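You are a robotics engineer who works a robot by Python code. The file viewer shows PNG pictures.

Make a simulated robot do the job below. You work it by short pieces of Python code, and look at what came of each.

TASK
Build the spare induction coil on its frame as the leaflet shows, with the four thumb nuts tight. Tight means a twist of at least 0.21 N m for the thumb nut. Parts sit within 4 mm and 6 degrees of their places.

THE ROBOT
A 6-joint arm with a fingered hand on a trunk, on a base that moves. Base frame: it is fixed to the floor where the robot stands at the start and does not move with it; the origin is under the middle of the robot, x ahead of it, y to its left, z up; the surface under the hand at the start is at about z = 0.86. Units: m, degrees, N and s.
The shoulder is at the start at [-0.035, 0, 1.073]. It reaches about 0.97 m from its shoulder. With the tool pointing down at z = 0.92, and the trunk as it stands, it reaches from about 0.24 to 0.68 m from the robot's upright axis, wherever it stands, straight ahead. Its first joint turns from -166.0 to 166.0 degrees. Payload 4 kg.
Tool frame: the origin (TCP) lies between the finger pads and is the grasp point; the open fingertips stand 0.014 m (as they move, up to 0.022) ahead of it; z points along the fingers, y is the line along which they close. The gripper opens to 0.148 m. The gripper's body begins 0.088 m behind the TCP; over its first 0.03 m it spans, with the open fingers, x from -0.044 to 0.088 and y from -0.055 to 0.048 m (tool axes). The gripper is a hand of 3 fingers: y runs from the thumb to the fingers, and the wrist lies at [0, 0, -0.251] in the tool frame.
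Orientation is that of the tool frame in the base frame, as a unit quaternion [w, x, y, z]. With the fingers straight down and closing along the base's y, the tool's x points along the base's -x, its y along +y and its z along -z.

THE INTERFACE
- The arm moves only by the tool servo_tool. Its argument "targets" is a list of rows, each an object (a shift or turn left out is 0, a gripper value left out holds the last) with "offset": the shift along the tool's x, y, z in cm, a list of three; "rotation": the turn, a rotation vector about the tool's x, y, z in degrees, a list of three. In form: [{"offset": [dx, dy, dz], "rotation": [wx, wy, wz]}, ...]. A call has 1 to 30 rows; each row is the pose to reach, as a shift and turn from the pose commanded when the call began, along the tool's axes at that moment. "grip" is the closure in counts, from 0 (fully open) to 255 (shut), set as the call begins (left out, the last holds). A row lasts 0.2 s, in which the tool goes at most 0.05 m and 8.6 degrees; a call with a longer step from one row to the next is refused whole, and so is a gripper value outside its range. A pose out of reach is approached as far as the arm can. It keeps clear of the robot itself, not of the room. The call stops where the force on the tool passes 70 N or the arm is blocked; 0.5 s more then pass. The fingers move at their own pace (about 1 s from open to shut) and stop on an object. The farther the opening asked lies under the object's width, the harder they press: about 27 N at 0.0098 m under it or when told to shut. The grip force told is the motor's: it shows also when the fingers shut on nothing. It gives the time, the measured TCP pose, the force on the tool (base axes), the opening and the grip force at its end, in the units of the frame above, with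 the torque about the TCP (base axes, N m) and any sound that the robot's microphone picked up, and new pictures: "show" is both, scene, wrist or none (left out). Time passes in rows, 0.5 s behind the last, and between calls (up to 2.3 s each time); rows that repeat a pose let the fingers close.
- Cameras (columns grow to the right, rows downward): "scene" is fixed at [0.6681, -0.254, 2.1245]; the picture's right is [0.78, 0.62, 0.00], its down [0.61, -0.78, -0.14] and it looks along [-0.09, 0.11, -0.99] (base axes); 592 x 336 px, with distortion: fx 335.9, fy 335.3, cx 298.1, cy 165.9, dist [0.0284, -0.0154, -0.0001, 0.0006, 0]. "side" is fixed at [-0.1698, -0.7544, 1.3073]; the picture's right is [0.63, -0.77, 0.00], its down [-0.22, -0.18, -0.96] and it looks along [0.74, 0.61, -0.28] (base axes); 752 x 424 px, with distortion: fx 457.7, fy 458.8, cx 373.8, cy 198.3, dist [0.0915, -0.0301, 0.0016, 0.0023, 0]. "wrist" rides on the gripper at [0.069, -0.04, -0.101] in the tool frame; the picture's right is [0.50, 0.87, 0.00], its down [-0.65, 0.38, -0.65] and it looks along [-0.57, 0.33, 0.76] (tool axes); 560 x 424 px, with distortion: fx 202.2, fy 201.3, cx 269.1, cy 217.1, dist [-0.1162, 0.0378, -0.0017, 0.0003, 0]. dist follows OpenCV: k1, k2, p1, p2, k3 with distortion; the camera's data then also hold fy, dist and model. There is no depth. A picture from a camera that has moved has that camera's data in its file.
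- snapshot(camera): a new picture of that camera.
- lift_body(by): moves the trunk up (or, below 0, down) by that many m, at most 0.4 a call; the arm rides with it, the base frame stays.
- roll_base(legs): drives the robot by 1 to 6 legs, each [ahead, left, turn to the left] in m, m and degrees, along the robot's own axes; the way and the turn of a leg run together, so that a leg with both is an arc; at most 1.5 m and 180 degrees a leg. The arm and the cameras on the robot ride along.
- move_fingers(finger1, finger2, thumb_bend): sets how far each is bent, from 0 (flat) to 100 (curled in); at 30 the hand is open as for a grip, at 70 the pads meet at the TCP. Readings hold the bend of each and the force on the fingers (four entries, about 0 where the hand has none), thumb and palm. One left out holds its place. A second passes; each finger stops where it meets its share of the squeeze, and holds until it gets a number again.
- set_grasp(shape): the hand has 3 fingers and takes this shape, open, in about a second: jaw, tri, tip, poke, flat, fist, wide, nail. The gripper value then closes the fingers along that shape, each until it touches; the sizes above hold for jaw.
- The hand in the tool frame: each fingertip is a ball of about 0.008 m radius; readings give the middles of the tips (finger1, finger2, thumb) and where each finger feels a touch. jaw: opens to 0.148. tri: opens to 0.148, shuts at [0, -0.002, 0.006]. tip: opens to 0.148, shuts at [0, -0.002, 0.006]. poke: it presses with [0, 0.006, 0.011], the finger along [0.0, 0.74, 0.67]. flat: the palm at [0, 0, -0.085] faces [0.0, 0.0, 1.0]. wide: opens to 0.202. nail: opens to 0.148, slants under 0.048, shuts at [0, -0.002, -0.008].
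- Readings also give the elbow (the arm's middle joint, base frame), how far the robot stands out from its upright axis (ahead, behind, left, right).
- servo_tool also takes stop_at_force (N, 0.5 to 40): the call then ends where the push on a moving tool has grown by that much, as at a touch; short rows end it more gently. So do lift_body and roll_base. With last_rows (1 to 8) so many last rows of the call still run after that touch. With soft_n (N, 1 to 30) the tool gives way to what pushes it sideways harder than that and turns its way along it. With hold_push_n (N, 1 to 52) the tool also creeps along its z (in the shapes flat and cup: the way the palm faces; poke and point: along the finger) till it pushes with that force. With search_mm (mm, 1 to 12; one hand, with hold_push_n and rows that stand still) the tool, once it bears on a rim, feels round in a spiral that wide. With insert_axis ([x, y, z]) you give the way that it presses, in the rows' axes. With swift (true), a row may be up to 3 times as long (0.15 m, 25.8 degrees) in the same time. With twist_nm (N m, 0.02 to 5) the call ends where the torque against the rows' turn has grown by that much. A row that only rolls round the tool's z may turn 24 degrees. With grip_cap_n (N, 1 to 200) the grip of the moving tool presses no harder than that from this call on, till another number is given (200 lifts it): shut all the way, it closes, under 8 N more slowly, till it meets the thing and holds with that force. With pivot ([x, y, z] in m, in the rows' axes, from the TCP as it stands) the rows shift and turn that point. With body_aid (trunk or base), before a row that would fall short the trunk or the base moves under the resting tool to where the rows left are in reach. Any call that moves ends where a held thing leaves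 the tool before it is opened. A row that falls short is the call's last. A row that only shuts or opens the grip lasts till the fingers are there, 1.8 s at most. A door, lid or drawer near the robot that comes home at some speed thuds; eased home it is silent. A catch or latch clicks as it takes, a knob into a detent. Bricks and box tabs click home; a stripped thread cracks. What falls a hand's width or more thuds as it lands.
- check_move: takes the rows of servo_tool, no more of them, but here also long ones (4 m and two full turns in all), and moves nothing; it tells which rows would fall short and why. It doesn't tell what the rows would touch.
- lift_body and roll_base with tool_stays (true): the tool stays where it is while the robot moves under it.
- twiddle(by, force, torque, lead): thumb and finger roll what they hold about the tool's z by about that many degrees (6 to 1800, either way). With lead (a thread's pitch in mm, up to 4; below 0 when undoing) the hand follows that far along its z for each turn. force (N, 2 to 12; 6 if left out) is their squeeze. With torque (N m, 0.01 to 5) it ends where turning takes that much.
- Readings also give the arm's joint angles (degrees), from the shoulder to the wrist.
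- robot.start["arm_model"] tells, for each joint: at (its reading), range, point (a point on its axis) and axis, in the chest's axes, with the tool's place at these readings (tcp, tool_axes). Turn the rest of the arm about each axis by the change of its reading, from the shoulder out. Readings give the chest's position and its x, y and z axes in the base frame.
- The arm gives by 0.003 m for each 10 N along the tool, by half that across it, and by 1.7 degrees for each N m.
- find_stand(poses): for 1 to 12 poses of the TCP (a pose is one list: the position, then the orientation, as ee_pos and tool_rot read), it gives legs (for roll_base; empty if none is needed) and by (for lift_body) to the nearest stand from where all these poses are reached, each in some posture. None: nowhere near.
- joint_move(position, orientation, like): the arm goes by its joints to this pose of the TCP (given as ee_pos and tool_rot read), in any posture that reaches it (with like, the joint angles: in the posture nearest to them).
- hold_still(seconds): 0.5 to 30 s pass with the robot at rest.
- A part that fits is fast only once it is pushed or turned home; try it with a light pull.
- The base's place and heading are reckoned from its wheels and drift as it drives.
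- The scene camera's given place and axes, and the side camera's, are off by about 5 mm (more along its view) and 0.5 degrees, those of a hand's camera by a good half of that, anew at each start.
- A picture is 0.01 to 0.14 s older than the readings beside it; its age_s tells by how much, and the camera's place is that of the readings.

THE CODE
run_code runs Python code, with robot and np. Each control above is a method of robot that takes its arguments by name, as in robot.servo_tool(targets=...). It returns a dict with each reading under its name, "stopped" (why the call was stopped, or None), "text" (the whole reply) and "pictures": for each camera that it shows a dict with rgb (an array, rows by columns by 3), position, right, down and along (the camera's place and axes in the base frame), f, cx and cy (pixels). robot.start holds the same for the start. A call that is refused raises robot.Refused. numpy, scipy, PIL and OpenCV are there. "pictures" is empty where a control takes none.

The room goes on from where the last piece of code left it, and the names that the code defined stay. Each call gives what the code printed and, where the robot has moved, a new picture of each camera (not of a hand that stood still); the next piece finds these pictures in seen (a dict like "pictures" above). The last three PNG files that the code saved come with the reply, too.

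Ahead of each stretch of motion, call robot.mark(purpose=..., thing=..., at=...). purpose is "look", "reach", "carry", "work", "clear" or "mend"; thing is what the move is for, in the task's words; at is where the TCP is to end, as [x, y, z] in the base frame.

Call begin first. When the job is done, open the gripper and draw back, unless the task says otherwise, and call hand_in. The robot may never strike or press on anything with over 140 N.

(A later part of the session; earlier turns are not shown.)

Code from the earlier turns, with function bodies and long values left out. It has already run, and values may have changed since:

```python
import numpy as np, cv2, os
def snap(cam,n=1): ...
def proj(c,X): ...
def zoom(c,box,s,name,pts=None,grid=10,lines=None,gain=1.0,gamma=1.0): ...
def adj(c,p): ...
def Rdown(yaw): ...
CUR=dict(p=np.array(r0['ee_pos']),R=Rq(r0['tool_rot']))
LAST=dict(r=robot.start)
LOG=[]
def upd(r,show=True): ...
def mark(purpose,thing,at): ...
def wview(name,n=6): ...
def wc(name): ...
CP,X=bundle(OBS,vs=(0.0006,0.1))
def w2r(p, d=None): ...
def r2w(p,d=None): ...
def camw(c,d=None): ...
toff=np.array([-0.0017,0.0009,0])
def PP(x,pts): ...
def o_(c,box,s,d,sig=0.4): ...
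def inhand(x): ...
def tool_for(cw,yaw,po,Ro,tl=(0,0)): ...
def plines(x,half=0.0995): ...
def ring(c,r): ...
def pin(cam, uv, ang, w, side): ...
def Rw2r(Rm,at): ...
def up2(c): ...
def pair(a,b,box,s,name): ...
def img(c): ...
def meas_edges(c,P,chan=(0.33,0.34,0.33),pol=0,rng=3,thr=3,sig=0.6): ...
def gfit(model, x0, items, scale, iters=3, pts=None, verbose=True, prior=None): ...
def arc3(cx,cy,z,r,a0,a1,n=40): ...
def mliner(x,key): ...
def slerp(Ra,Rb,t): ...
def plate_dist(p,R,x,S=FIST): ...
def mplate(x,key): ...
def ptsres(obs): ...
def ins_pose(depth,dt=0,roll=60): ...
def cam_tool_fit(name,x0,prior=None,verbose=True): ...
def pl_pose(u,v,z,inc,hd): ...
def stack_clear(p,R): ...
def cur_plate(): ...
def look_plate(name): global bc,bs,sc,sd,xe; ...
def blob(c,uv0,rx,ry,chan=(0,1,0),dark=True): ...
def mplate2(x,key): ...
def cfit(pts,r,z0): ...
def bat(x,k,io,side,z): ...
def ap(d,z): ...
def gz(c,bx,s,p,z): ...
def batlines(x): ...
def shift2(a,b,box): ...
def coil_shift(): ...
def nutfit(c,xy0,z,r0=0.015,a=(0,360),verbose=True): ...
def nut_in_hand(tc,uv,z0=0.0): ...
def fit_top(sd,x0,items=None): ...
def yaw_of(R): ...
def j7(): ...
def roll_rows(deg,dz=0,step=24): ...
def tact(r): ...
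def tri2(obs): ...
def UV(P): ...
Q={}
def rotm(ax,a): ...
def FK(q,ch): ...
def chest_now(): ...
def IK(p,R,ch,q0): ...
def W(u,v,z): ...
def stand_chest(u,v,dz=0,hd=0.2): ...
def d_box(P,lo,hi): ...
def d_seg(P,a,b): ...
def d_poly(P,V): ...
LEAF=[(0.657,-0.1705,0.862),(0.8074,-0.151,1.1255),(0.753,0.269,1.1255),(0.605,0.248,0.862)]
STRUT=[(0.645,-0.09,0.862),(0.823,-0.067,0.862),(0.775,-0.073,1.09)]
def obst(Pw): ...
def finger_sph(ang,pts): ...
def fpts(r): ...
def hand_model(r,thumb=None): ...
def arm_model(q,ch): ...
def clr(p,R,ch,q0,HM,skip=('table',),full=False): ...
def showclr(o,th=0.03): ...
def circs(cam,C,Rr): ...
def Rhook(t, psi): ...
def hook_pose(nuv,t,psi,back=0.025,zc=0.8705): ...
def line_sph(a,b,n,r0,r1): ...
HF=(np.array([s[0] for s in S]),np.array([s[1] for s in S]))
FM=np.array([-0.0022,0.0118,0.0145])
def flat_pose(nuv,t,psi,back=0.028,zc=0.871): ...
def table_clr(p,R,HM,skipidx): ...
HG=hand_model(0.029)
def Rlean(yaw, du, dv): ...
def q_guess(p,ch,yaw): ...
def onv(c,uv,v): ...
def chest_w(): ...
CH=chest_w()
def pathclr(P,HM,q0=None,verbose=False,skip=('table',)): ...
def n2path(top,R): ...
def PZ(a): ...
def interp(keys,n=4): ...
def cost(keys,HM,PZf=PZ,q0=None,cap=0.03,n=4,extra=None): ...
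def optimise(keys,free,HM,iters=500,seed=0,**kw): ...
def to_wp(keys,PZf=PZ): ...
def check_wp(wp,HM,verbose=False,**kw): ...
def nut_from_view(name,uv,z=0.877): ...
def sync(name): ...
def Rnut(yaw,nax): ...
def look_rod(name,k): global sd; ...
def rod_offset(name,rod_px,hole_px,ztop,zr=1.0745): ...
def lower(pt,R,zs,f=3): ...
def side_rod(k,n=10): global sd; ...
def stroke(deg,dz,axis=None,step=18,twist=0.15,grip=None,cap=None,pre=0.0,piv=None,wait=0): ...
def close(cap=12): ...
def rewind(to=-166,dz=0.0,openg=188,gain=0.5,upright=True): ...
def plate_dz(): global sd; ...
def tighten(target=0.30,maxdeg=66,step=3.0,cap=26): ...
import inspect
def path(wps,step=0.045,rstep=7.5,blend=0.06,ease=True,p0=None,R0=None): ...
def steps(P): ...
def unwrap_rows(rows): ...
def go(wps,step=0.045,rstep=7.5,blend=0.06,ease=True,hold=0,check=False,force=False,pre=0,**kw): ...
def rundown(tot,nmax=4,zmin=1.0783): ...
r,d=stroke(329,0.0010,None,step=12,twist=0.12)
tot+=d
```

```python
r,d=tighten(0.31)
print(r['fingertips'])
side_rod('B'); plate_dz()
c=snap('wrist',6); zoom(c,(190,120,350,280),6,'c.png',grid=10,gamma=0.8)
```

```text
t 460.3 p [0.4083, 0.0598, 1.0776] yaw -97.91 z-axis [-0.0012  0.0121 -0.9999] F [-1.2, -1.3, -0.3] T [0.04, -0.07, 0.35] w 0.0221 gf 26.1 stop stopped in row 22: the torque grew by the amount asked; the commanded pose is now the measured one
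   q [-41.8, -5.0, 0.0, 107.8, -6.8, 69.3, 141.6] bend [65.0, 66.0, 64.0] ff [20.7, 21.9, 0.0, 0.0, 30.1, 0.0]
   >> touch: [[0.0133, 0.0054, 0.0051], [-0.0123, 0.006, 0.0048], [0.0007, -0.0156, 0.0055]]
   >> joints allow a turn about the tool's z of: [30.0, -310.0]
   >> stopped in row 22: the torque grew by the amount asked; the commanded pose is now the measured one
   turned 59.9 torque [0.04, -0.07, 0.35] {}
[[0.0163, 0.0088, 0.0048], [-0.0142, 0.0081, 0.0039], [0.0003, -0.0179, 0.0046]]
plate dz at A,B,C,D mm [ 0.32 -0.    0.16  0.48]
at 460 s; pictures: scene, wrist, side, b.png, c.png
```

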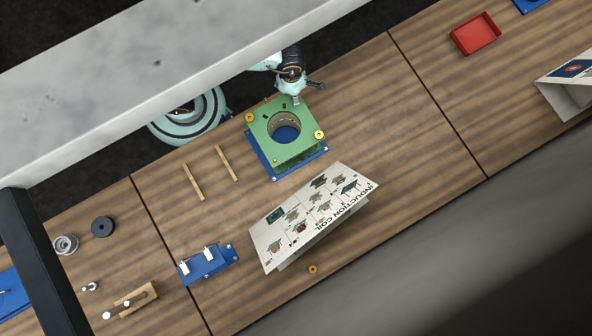

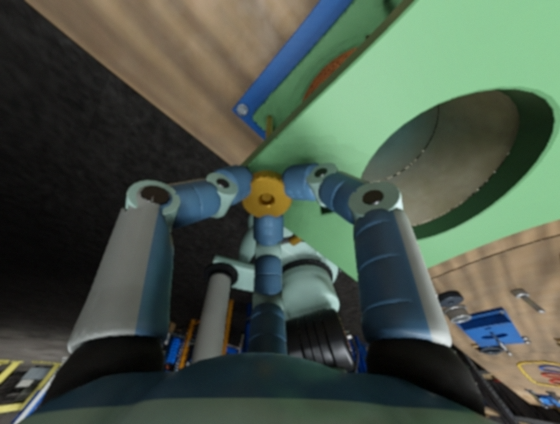

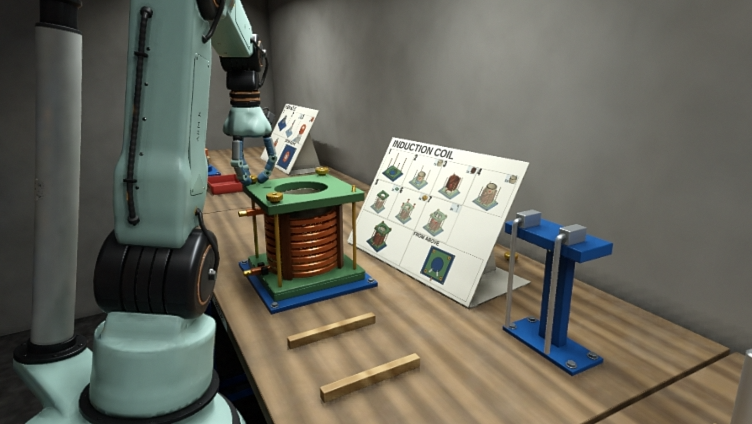

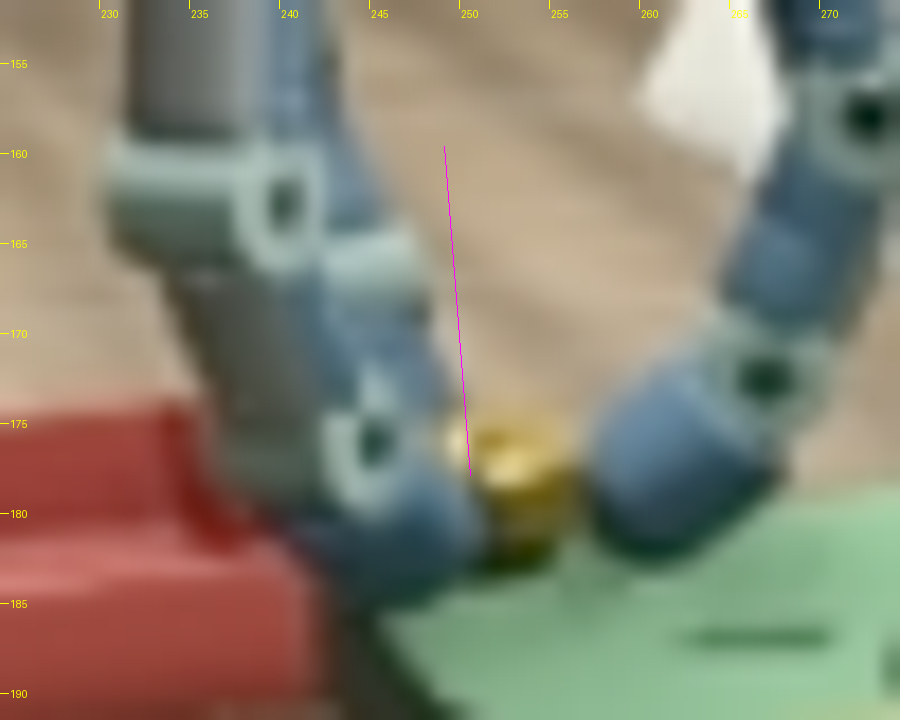

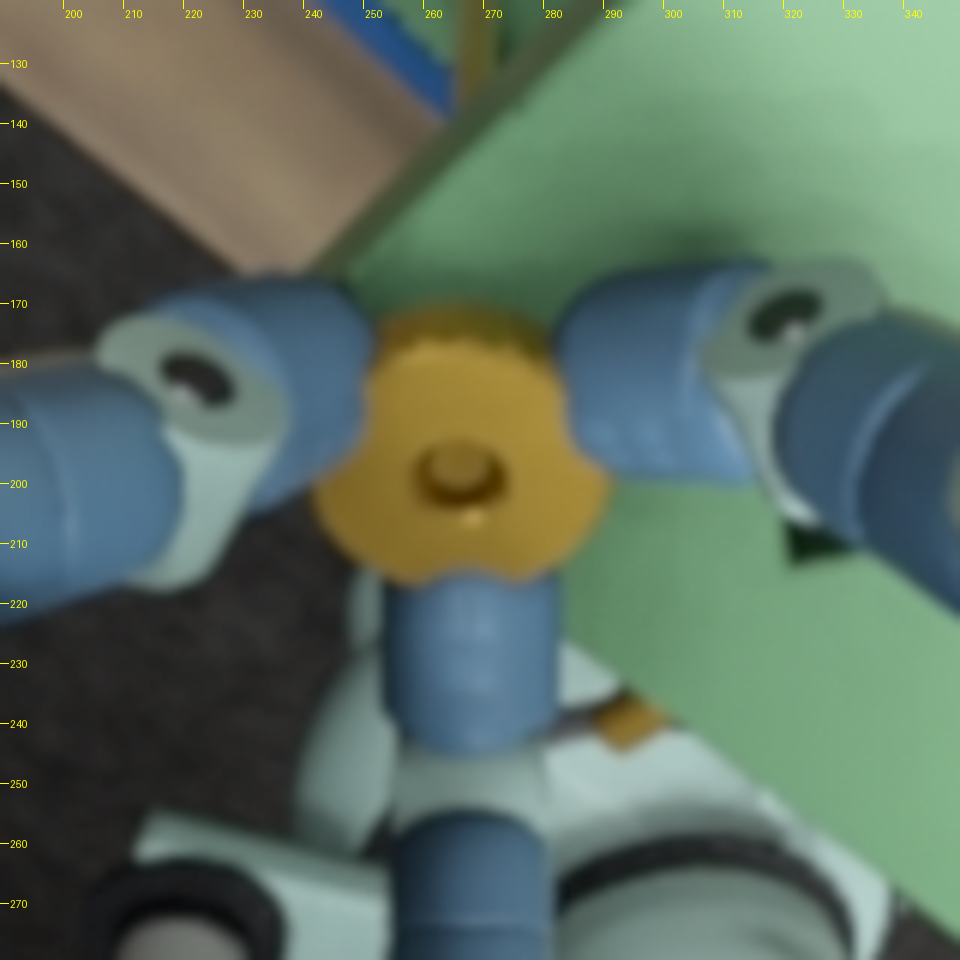

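```python
RK={'B':np.array([0.4095,0.0602]),'C':np.array([0.5615,-0.0005])}
RK['A']=RK['B']+(X['At']-X['Bt'])[:2]; RK['D']=RK['C']+(X['Dt']-X['Ct'])[:2]; print(RK)
pA=np.r_[RK['A'],1.0785]; RA=Rdown(-25)
wp=[(CUR['p']+[0,0,0.034],Rdown(-92)),(pA+[0,0,0.034],Rdown(-31)),(pA+[0,0,0.016],RA)]
kw=dict(step=[0.018,0.04,0.012],rstep=8.3,blend=[0.018,0.016])
P=go(wp,check=True,pre=1,**kw); steps(P)
w,qs=pathclr([(r2w(p.copy()),R) for p,R in P],HG,verbose=True)
```

```text
{'B': array([0.4095, 0.0602]), 'C': array([ 0.5615, -0.0005]), 'A': array([ 0.3494, -0.0937]), 'D': array([ 0.501, -0.154])}
13 every row is in reach
fingertips at the last pose, as now bent (base frame): [[0.364, -0.083, 1.09], [0.35, -0.11, 1.091], [0.332, -0.086, 1.09]]
[0.358 0.2   1.078] d 0.000 roll 0.0 tilt 0.0
[0.358 0.2   1.087] d 0.010 roll -1.7 tilt 0.2
[0.358 0.198 1.105] d 0.017 roll -3.4 tilt 0.4
[0.358 0.183 1.112] d 0.017 roll -7.4 tilt 0.1
[0.358 0.161 1.112] d 0.022 roll -8.1 tilt 0.0
[0.358 0.139 1.112] d 0.022 roll -8.1 tilt 0.0
[0.359 0.117 1.112] d 0.022 roll -8.1 tilt 0.0
[0.359 0.095 1.112] d 0.022 roll -8.1 tilt 0.0
[0.359 0.073 1.112] d 0.022 roll -8.1 tilt 0.0
[0.359 0.051 1.112] d 0.022 roll -8.1 tilt 0.0
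[0.36  0.037 1.108] d 0.015 roll -6.9 tilt 0.0
[0.36  0.036 1.099] d 0.009 roll -3.3 tilt 0.0
[0.36  0.036 1.094] d 0.004 roll -1.4 tilt 0.0
[0.3578 0.2002 1.0776] [-42.  -5.   0. 107.  -7.  69. 142.] {'h_asm': -0.016}
[0.3578 0.2002 1.0873] [-42.  -5.   0. 106.  -7.  71. 140.] {'h_asm': -0.006}
[0.3578 0.1979 1.1046] [-43.  -6.   0. 104.  -7.  74. 137.] {'h_asm': 0.012}
[0.358  0.1826 1.1117] [-42.  -8.   0. 105.  -7.  75. 129.] {'h_asm': 0.019}
[0.3582 0.1607 1.1118] [-40. -11.   0. 108.  -7.  75. 119.] {'h_asm': 0.019}
[0.3584 0.1387 1.1119] [-38. -14.   0. 111.  -7.  75. 108.] {'h_asm': 0.019}
[0.3587 0.1167 1.1121] [-35. -17.   0. 113.  -6.  75.  98.] {'h_asm': 0.019}
[0.3589 0.0948 1.1122] [-33. -19.   0. 116.  -6.  75.  87.] {'h_asm': 0.019}
[0.3591 0.0728 1.1123] [-30. -22.   0. 118.  -5.  75.  75.] {'h_asm': 0.019}
[0.3593 0.0509 1.1124] [-26. -25.   0. 120.  -5.  75.  63.] {'h_asm': 0.019}
[0.3595 0.037  1.1078] [-23. -26.   0. 122.  -4.  75.  54.] {'h_asm': 0.015}
[0.3595 0.0358 1.0986] [-23. -26.   0. 123.  -4.  73.  50.] {'h_asm': 0.006}
[0.3595 0.0358 1.0945] [-23. -26.   0. 124.  -4.  73.  49.] {'h_asm': 0.001}
at 460 s; pictures: scene, wrist, side
```

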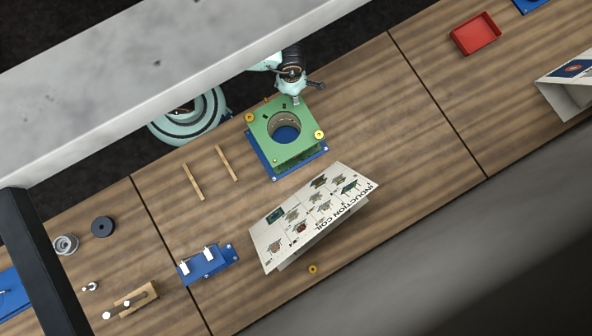

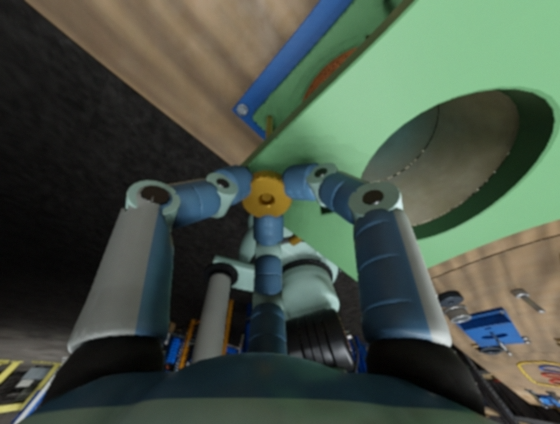

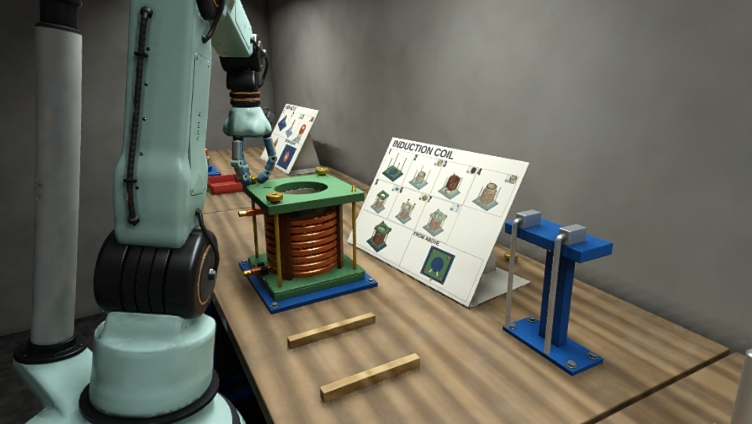

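```python
RA=Rdown(-12)
wp=[(CUR['p']+[0,0,0.034],Rdown(-90)),(pA+[0,0,0.034],Rdown(-19)),(pA+[0,0,0.016],RA)]
mark('reach','first thumb nut',pA)
r=go(wp,pre=1,grip=182,**kw)
wview('A2',8); sync('A2')
c=camw(wc('A2')); zoom(c,(190,100,350,260),6,'c.png',grid=10,gamma=0.8)
```

```text
t 464.5 p [0.3479, -0.0944, 1.0945] yaw -12.59 z-axis [-0.0016 -0.0013 -1.    ] F [0.3, -0.1, -0.3] T [0.0, 0.02, -0.01] w 0.0435 gf 0.0 stop None
   q [-22.6, -26.4, 0.0, 124.1, -4.1, 72.7, 36.2] bend [59.0, 59.0, 58.0] ff [0.0, 0.0, 0.0, 0.1, 0.0, 0.0]
   >> joints allow a turn about the tool's z of: [130.0, -200.0]
at 465 s; pictures: scene, wrist, side, c.png
```

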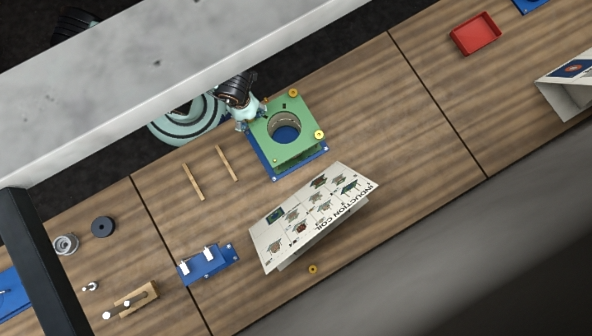

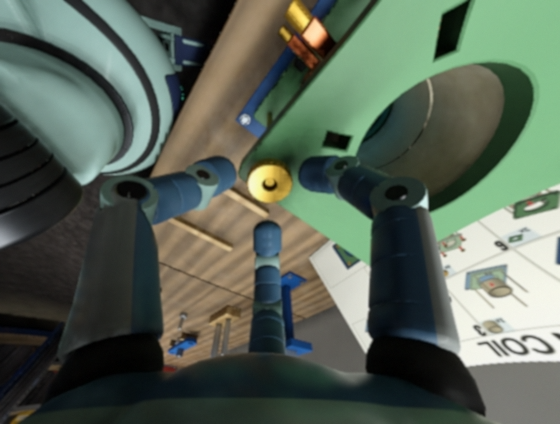

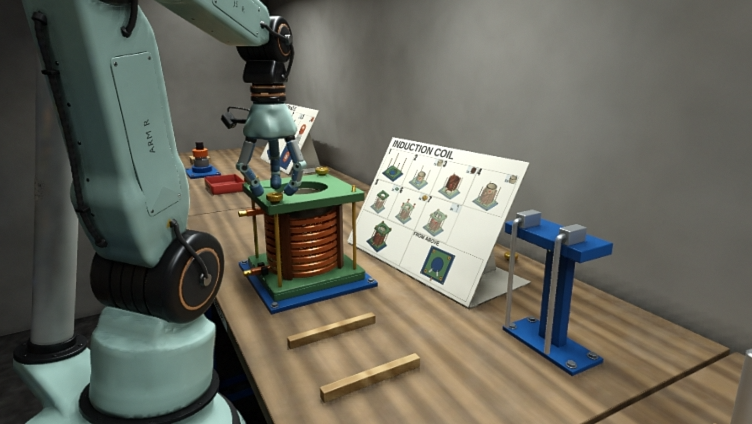

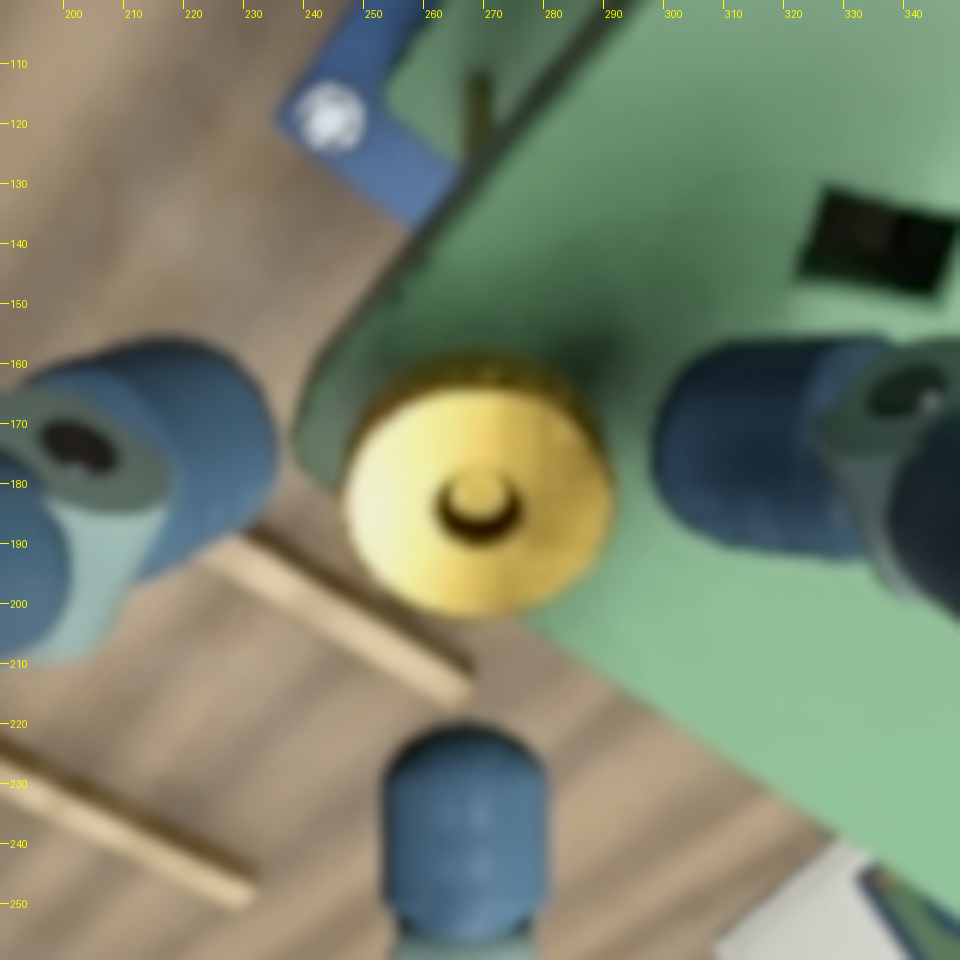

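```python
def nut_goal(name,px,R,z=1.0785):
    pn,rn=nut_from_view(name,px,1.077); pg=w2r(np.array([pn[0],pn[1],z-0.006]))-R@(np.array([0,0,0.006])-toff); print(pn,rn,pg,CUR['p']); return pg
pg=nut_goal('A2',(269.3,184),RA)
assert np.linalg.norm((pg-CUR['p'])[:2])<0.007
mark('reach','first thumb nut',pg)
r=go([(pg+[0,0,0.008],RA),(pg,RA)],step=0.01,blend=0.004,stop_at_force=4)
r=close(14)
```

```text
[ 0.3469 -0.0967  1.077 ] 0.01473055655043523 [ 0.3492 -0.0938  1.0785] [ 0.3479 -0.0949  1.0952]
t 465.8 p [0.3507, -0.0933, 1.0768] yaw -11.61 z-axis [-0.0013  0.0015 -1.    ] F [-0.3, -0.3, 0.4] T [0.01, -0.01, 0.03] w 0.0435 gf 0.1 stop None
   q [-22.5, -25.4, 0.0, 126.1, -4.2, 69.8, 35.4] bend [59.0, 59.0, 58.0] ff [0.0, 0.0, 0.0, 0.0, 0.0, 0.2]
   >> joints allow a turn about the tool's z of: [130.0, -200.0]
t 467.5 p [0.3503, -0.0931, 1.0766] yaw -11.61 z-axis [ 0.  0. -1.] F [-1.8, 0.4, 0.0] T [0.01, 0.03, 0.0] w 0.0263 gf 11.0 stop None
   q [-22.6, -25.4, 0.0, 126.1, -4.2, 69.8, 35.4] bend [64.0, 64.0, 63.0] ff [8.1, 8.4, 0.0, 0.1, 9.8, 0.0]
   >> mean force: [-0.6, 0.22, -0.06]
   >> touch: [[0.0117, 0.0081, 0.0052], [-0.0118, 0.0073, 0.0055], [-0.0011, -0.0154, 0.0064]]
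   >> joints allow a turn about the tool's z of: [130.0, -200.0]
   tact (array([ 0.0011, -0.0005]), np.float64(0.019747850694743087))
at 467 s; pictures: scene, wrist, side
```

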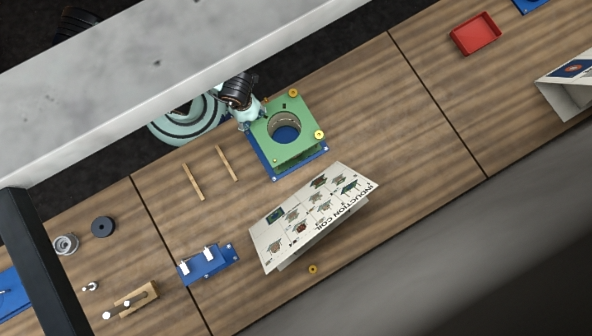

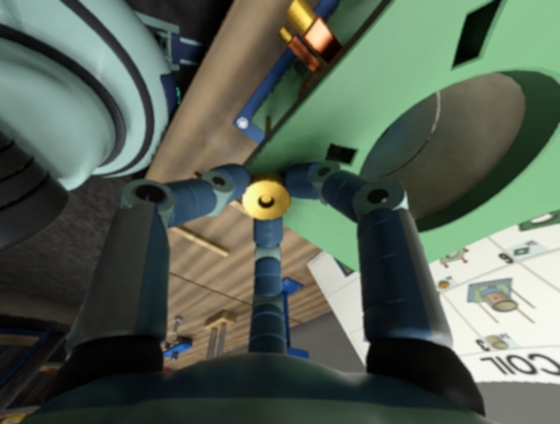

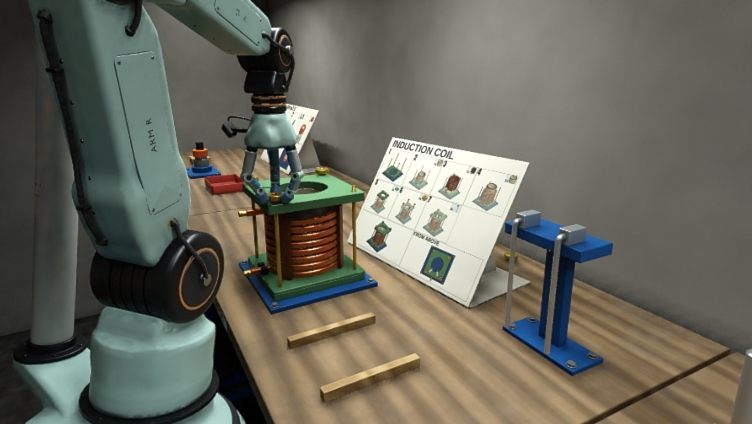

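```python
def tighten(target=0.30,maxdeg=66,step=3.0,cap=26,adv=1.0):
    T0=max(0,LAST['r']['torque'][2])
    maxdeg=min(maxdeg,168-j7(),step*29)
    c_=tact(LAST['r'])[0]*0.5
    n=int(maxdeg//step)
    rows=[{"offset":[0,0,0]}]+[{"offset":[0,0,adv*100*0.00125*step*(i+1)/360],"rotation":[0,0,step*(i+1)]} for i in range(n)]
    j0=j7(); r=robot.servo_tool(targets=rows,grip=255,grip_cap_n=cap,twist_nm=max(0.03,target-T0),pivot=[float(c_[0]),float(c_[1]),0.006]); upd(r)
    print('   turned',round(j7()-j0,1),'torque',r['torque'],{k:v for k,v in r.items() if 'sound' in k or 'heard' in k}); return r,j7()-j0
mark('work','first thumb nut',CUR['p'])
r,d=tighten(0.31,maxdeg=116,step=4.0,adv=0)
plate_dz()
```

```text
t 474.5 p [0.348, -0.0925, 1.0761] yaw -100.21 z-axis [-0.0043 -0.0036 -1.    ] F [-0.3, -2.5, 0.0] T [0.01, -0.03, 0.17] w 0.0269 gf 25.4 stop stopped in row 25: the torque grew by the amount asked; the commanded pose is now the measured one
   q [-22.7, -25.5, 0.0, 126.4, -4.5, 69.8, 124.3] bend [65.0, 65.0, 63.0] ff [18.7, 23.4, 0.0, 0.1, 28.8, 0.1]
   >> touch: [[0.0112, 0.0069, 0.005], [-0.0098, 0.007, 0.0054], [0.0, -0.0152, 0.0053]]
   >> joints allow a turn about the tool's z of: [40.0, -290.0]
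   >> stopped in row 25: the torque grew by the amount asked; the commanded pose is now the measured one
   turned 88.9 torque [0.01, -0.03, 0.17] {}
plate dz at A,B,C,D mm [ 0.15 -0.03  0.14  0.32]
at 475 s; pictures: scene, wrist, side
```

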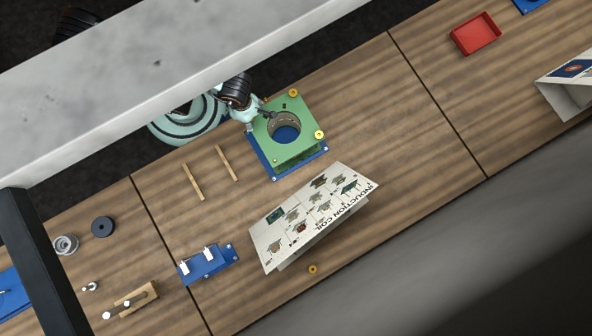

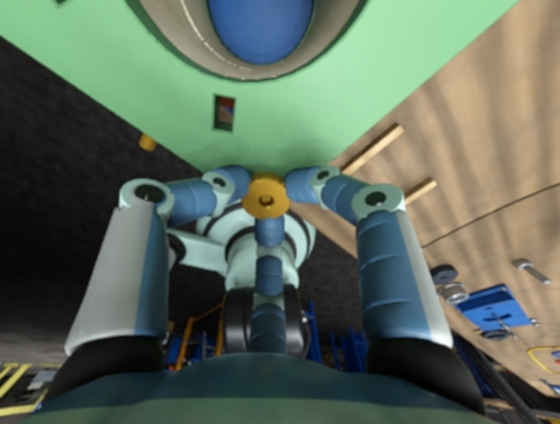

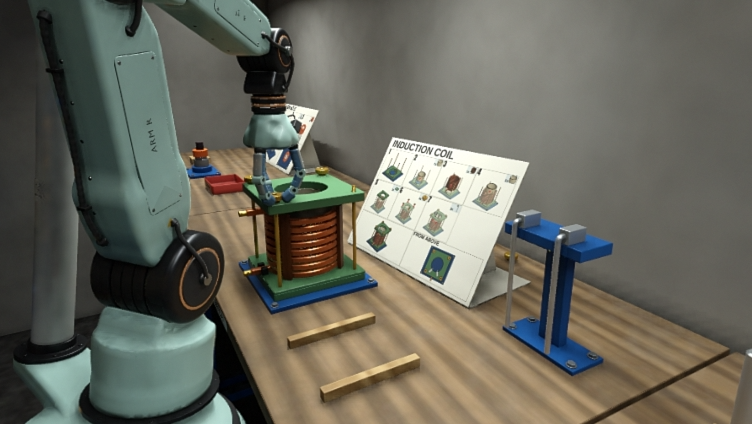

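```python
r,d=tighten(0.33,maxdeg=42,step=2.0,adv=0)
plate_dz()
```

```text
t 476.0 p [0.3476, -0.0925, 1.076] yaw -104.82 z-axis [-0.0025 -0.0037 -1.    ] F [0.3, -0.4, -0.5] T [-0.04, -0.01, 0.25] w 0.0268 gf 26.1 stop stopped in row 5: the torque grew by the amount asked; the commanded pose is now the measured one
   q [-22.7, -25.6, 0.0, 126.5, -4.4, 69.8, 128.9] bend [65.0, 66.0, 62.0] ff [20.2, 22.4, 0.0, 0.1, 30.4, 0.0]
   >> touch: [[0.0122, 0.0069, 0.0053], [-0.0115, 0.0071, 0.0058], [0.0003, -0.0149, 0.0049]]
   >> joints allow a turn about the tool's z of: [40.0, -300.0]
   >> stopped in row 5: the torque grew by the amount asked; the commanded pose is now the measured one
   turned 4.6 torque [-0.04, -0.01, 0.25] {}
plate dz at A,B,C,D mm [ 0.17 -0.03  0.07  0.27]
at 476 s; pictures: scene, wrist, side
```

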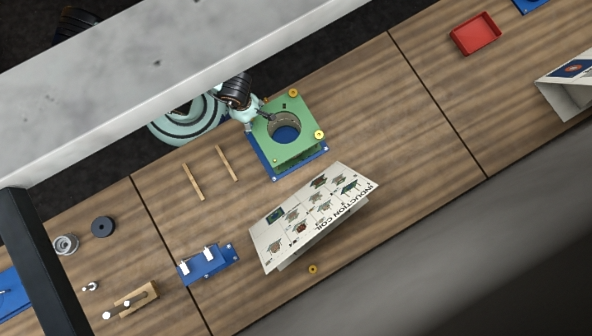

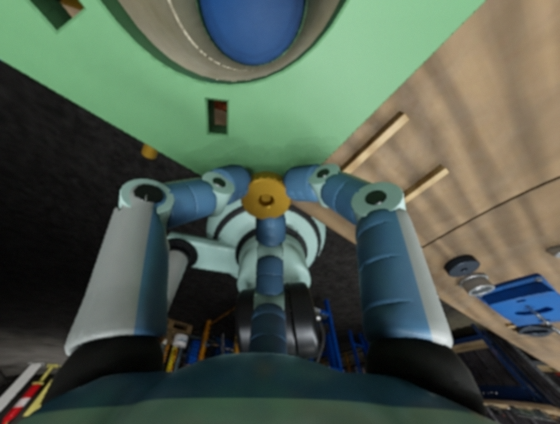

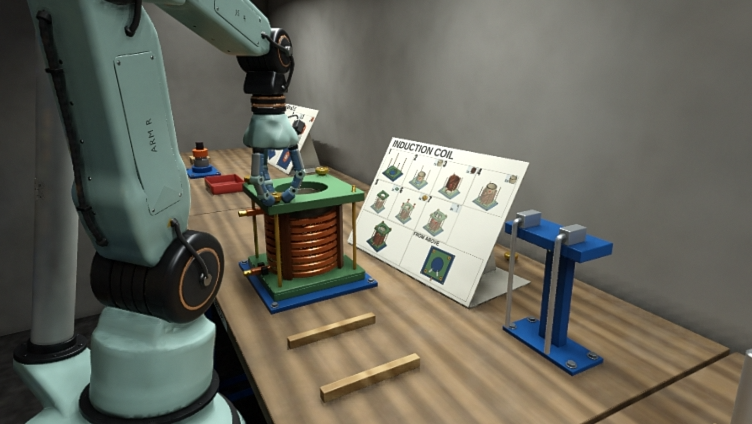

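```python
print(FM); print(np.round(np.c_[HF[0],HF[1]],4))
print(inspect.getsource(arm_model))
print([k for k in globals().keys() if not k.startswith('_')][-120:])
print([ (l['time'],l['shape'],l['fingertips'],l['bend']) for l in LOG if l['shape']=='flat'][:3])
print(LEAF,STRUT)
p,R=flat_pose(UV(Q['n4']),52,76); print(UV(p),np.round(R,3))
q,e,o=clr(p,R,CH,[37,47,0,55,7,70,-100],HF); print(np.round(q),e,showclr(o,0.05))
```

```text
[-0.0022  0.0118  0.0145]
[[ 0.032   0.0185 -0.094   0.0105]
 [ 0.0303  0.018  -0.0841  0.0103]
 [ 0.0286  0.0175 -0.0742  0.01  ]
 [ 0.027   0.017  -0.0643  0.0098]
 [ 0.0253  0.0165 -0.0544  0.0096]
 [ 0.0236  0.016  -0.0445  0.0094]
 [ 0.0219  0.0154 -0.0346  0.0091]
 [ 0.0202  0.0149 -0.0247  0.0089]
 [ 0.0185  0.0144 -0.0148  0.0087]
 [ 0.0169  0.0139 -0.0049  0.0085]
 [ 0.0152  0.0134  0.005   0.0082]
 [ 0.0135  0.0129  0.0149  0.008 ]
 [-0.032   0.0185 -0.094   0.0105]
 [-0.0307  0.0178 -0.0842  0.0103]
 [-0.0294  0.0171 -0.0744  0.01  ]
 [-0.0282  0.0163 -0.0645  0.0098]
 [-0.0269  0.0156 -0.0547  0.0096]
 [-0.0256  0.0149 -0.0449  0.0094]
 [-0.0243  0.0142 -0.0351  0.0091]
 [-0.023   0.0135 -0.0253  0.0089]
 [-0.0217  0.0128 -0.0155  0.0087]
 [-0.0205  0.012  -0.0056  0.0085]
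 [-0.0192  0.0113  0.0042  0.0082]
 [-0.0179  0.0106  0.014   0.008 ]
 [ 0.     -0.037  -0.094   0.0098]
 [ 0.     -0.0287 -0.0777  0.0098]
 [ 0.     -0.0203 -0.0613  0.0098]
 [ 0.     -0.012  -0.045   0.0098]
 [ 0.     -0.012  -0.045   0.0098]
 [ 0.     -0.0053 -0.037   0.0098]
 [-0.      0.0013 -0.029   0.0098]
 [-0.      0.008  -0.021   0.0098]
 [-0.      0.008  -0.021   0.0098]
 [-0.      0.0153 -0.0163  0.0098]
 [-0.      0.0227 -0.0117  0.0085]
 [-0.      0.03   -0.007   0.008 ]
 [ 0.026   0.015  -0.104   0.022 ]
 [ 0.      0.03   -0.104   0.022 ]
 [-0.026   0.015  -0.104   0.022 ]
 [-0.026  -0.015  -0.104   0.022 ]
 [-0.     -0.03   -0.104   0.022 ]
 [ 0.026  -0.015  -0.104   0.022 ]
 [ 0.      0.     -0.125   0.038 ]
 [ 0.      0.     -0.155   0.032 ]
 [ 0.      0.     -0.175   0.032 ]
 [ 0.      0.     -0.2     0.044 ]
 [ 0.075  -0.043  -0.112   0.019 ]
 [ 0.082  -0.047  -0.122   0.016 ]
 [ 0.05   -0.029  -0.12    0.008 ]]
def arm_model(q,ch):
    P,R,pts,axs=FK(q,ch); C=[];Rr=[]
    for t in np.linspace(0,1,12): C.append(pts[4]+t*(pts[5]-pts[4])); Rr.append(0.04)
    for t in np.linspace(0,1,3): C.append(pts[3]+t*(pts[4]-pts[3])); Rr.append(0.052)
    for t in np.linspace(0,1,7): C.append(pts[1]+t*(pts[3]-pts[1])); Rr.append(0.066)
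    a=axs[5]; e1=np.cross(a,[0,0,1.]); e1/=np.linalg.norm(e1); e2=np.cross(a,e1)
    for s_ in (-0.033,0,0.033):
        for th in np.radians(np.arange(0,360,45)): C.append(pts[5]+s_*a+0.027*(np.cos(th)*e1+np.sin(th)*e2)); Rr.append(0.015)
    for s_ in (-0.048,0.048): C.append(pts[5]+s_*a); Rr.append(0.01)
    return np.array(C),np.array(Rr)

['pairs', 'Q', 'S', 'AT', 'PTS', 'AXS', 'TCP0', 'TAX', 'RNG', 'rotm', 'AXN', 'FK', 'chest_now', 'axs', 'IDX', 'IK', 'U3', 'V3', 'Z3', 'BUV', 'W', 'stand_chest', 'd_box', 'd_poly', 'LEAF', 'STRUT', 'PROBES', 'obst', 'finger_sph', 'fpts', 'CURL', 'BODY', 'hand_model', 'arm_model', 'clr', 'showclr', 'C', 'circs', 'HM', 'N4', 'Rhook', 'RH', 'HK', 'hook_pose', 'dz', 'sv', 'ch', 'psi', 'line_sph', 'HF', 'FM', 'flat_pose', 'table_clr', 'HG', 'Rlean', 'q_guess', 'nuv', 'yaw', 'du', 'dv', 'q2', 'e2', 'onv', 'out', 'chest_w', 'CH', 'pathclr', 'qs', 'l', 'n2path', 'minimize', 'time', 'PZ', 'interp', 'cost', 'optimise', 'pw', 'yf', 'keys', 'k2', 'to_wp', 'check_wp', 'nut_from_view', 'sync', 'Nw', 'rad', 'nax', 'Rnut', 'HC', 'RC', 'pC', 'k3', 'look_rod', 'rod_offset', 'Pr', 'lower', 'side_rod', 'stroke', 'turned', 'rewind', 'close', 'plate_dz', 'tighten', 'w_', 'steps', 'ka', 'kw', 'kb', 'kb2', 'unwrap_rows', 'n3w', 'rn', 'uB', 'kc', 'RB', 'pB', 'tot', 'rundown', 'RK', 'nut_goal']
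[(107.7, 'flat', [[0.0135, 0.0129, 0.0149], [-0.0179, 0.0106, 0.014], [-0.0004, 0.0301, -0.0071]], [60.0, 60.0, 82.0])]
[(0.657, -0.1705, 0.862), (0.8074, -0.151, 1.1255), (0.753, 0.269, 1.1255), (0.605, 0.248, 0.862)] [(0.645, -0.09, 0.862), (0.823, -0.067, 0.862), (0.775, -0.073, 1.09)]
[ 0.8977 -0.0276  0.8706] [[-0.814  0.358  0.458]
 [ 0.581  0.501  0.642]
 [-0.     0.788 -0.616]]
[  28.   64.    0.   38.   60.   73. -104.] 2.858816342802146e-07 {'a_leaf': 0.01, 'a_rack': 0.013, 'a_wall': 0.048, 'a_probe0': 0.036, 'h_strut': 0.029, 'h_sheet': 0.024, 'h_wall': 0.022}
at 476 s; pictures: none, as the robot has not moved
```

```python
sc=adj(snap('scene',10),CP[0]); sd=adj(snap('side',10),CP[1])
Lw=np.array([W(*a) for a in LEAF]); Sw=np.array([W(*a) for a in STRUT])
rk=np.array([W(0.652,-0.252,1.058),W(0.719,-0.252,1.058),W(0.719,-0.391,1.058),W(0.652,-0.391,1.058),W(0.652,-0.252,1.058)])
zoom(sc,(165,150,385,310),5,'a.png',grid=20,gamma=0.8,lines=[proj(sc,np.r_[Lw,Lw[:1]]),proj(sc,rk)],pts=proj(sc,Q['n4'][None]))
zoom(sd,(340,120,640,390),4,'b.png',grid=20,gamma=0.8,lines=[proj(sd,np.r_[Lw,Lw[:1]]),proj(sd,np.r_[Sw,Sw[:1]]),proj(sd,rk)],pts=proj(sd,Q['n4'][None]))
n4=UV(Q['n4'])
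for t in (44,48,52,56,60):
    s=''
    for psi in (66,70,73,76,79,82,86):
        p,R=flat_pose(n4,t,psi,back=0.036,zc=0.874); q,e,o=clr(p,R,CH,[28,64,0,38,60,73,-104],HF); k=min(o,key=o.get); s+=' %5.1f %-7s'%(o[k]*1000,k) if e<1e-3 else '   ---       '
    print(t,s)
print(LAST['r']['chest position'],CH[0],r2w(np.array(LAST['r']['chest position'])))
```

```text
44  -21.0 a_leaf  -18.5 a_leaf  -14.7 a_leaf  -15.2 a_leaf  -13.6 a_leaf    ---          ---       
48  -12.7 a_leaf   -8.6 a_leaf   -7.1 a_leaf   -5.9 a_leaf   -4.2 a_leaf    ---          ---       
52   -4.7 a_leaf   -0.5 a_leaf    0.6 a_leaf    3.0 a_leaf    2.9 a_leaf    ---          ---       
56    3.0 a_leaf    5.8 a_leaf    8.2 a_leaf    9.3 a_leaf    8.7 a_rack    ---          ---       
60    5.1 h_strut   6.8 a_rack    4.0 a_rack    2.6 a_rack    1.5 a_rack    ---          ---       
[0.062, -0.1778, 1.0493] [ 0.0588 -0.1833  1.0487] [ 0.0603 -0.1829  1.0493]
at 476 s; pictures: a.png, b.png
```

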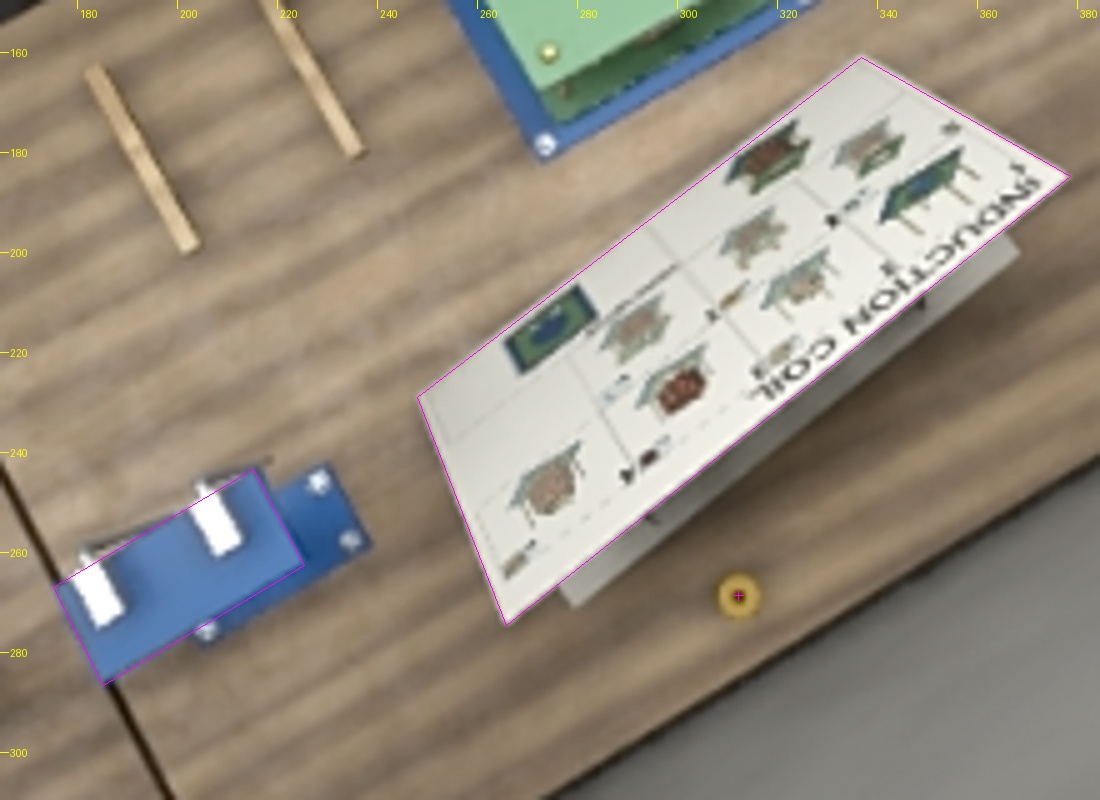

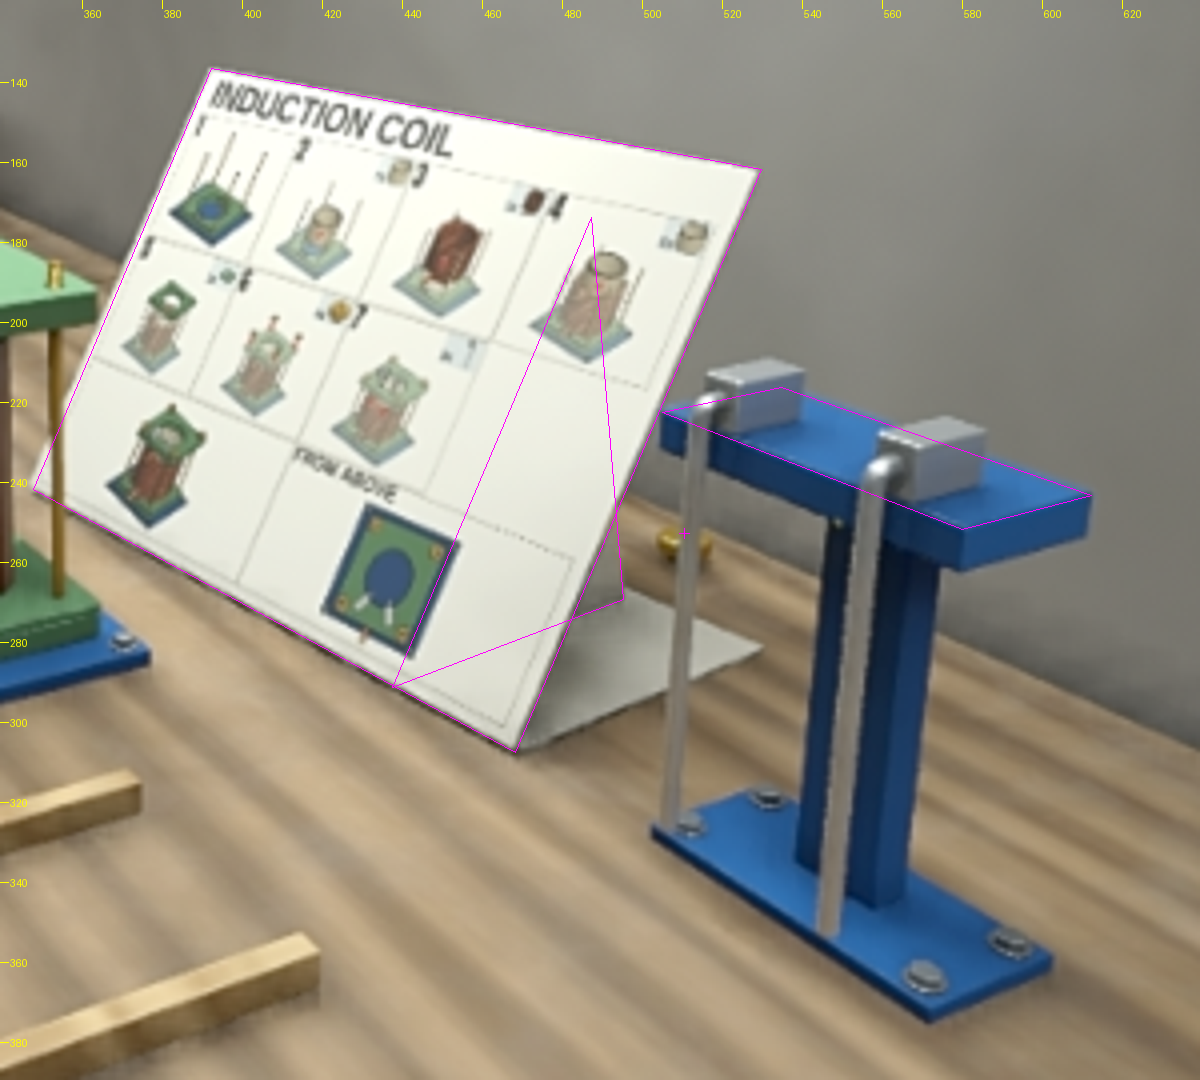

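```python
seen_=set()
for l in LOG:
    k=(round(l['trunk travel left (down, up)'][1],2))
    if k not in seen_:
        seen_.add(k); print(l['time'],l['trunk travel left (down, up)'],l['chest position'],l['chest axes'][0],l['robot x, y, heading'])
```

```text
2.0 [-0.225, 0.092] [-0.0637, -0.0003, 1.0775] [0.9857, 0.0, -0.1686] [-0.0032, -0.001, 0.1]
20.1 [-0.31, 0.007] [-0.0435, -0.0, 1.1635] [0.9965, 0.0, -0.0841] [-0.0033, -0.001, 0.1]
22.1 [-0.195, 0.122] [-0.0665, -0.0011, 1.0492] [0.9835, 0.0, -0.181] [-0.0032, -0.001, 0.1]
at 476 s; pictures: none, as the robot has not moved
```

```python
def chest_dz(dz,du=0,dv=0):
    dx=np.interp(dz,[0,0.0283,0.1143],[0,0.0028,0.023]); tl=np.interp(dz,[0,0.0283,0.1143],[10.43,9.71,4.82])
    c_,s_=np.cos(np.radians(tl)),np.sin(np.radians(tl))
    return (np.array([0.0603,-0.1829,1.0493])+[dx,0,dz]+W(du,dv,0),np.array([[c_,0,-s_],[0,1,0],[s_,0,c_]]).T)
print(CH[1],chest_dz(0)[1])
def best_hook(ch,back=0.033,zc=0.874):
    b=(-1,)
    for t in np.arange(44,68,2):
        for psi in range(64,90,3):
            p,R=flat_pose(n4,t,psi,back=back,zc=zc); q,e,o=clr(p,R,ch,[28,64,0,38,60,73,-104],HF)
            if e<1e-3 and q[3]>20 and min(o.values())>b[0]: b=(min(o.values()),t,psi,np.round(q),showclr(o,0.03))
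    return b
for dz in (0,0.04,0.08,0.114):
    print(dz,best_hook(chest_dz(dz)))
for du,dv in((0,-0.02),(0,0.02),(0.015,0)):
    print(du,dv,best_hook(chest_dz(0,du,dv)),best_hook(chest_dz(0.114,du,dv)))
```

```text
[[ 0.9836 -0.0016  0.1804]
 [ 0.0017  1.     -0.0002]
 [-0.1804  0.0005  0.9836]] [[ 0.9835  0.      0.181 ]
 [ 0.      1.      0.    ]
 [-0.181   0.      0.9835]]
0 (np.float64(0.010363560865263625), np.int64(56), 73, array([  29.,   62.,    0.,   45.,   67.,   70., -108.]), {'a_leaf': 0.011, 'a_rack': 0.01, 'h_strut': 0.021, 'h_sheet': 0.017, 'h_wall': 0.019})
0.04 (np.float64(0.011325642103041211), np.int64(56), 73, array([  29.,   66.,    0.,   46.,   67.,   68., -112.]), {'a_leaf': 0.011, 'a_rack': 0.013, 'h_strut': 0.021, 'h_sheet': 0.017, 'h_wall': 0.019})
0.08 (np.float64(0.013718641995219688), np.int64(56), 76, array([  29.,   73.,    0.,   42.,   66.,   70., -114.]), {'a_leaf': 0.014, 'a_rack': 0.014, 'h_strut': 0.026, 'h_sheet': 0.017, 'h_wall': 0.02})
0.114 (np.float64(0.014878192555290999), np.int64(56), 79, array([  29.,   81.,    0.,   36.,   63.,   72., -115.]), {'a_leaf': 0.015, 'a_rack': 0.016, 'h_sheet': 0.017, 'h_wall': 0.018})
0 -0.02 (np.float64(0.009986047834024375), np.int64(54), 76, array([  27.,   63.,    0.,   40.,   63.,   71., -105.]), {'a_leaf': 0.012, 'a_rack': 0.01, 'h_strut': 0.025, 'h_sheet': 0.022, 'h_wall': 0.02}) (np.float64(0.016088217400407563), np.int64(56), 76, array([  27.,   77.,    0.,   44.,   67.,   67., -118.]), {'a_leaf': 0.017, 'a_rack': 0.016, 'h_strut': 0.026, 'h_sheet': 0.017, 'h_wall': 0.02})
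0 0.02 (np.float64(0.009456946447573993), np.int64(56), 79, array([  30.,   70.,    0.,   28.,   63.,   80., -104.]), {'a_leaf': 0.009, 'a_rack': 0.011, 'h_sheet': 0.017, 'h_wall': 0.018}) (np.float64(0.012561751256128257), np.int64(58), 73, array([  31.,   77.,    0.,   46.,   69.,   67., -120.]), {'a_leaf': 0.014, 'a_rack': 0.015, 'h_strut': 0.021, 'h_sheet': 0.013, 'h_wall': 0.019})
0.015 0 (np.float64(0.011594066487860481), np.int64(56), 76, array([  29.,   61.,    0.,   48.,   66.,   72., -111.]), {'a_leaf': 0.012, 'a_rack': 0.012, 'h_strut': 0.026, 'h_sheet': 0.017, 'h_wall': 0.02}) (np.float64(0.015550111961577837), np.int64(56), 79, array([  29.,   77.,    0.,   45.,   65.,   70., -120.]), {'a_leaf': 0.016, 'a_rack': 0.023, 'h_sheet': 0.017, 'h_wall': 0.018})
at 476 s; pictures: none, as the robot has not moved
```

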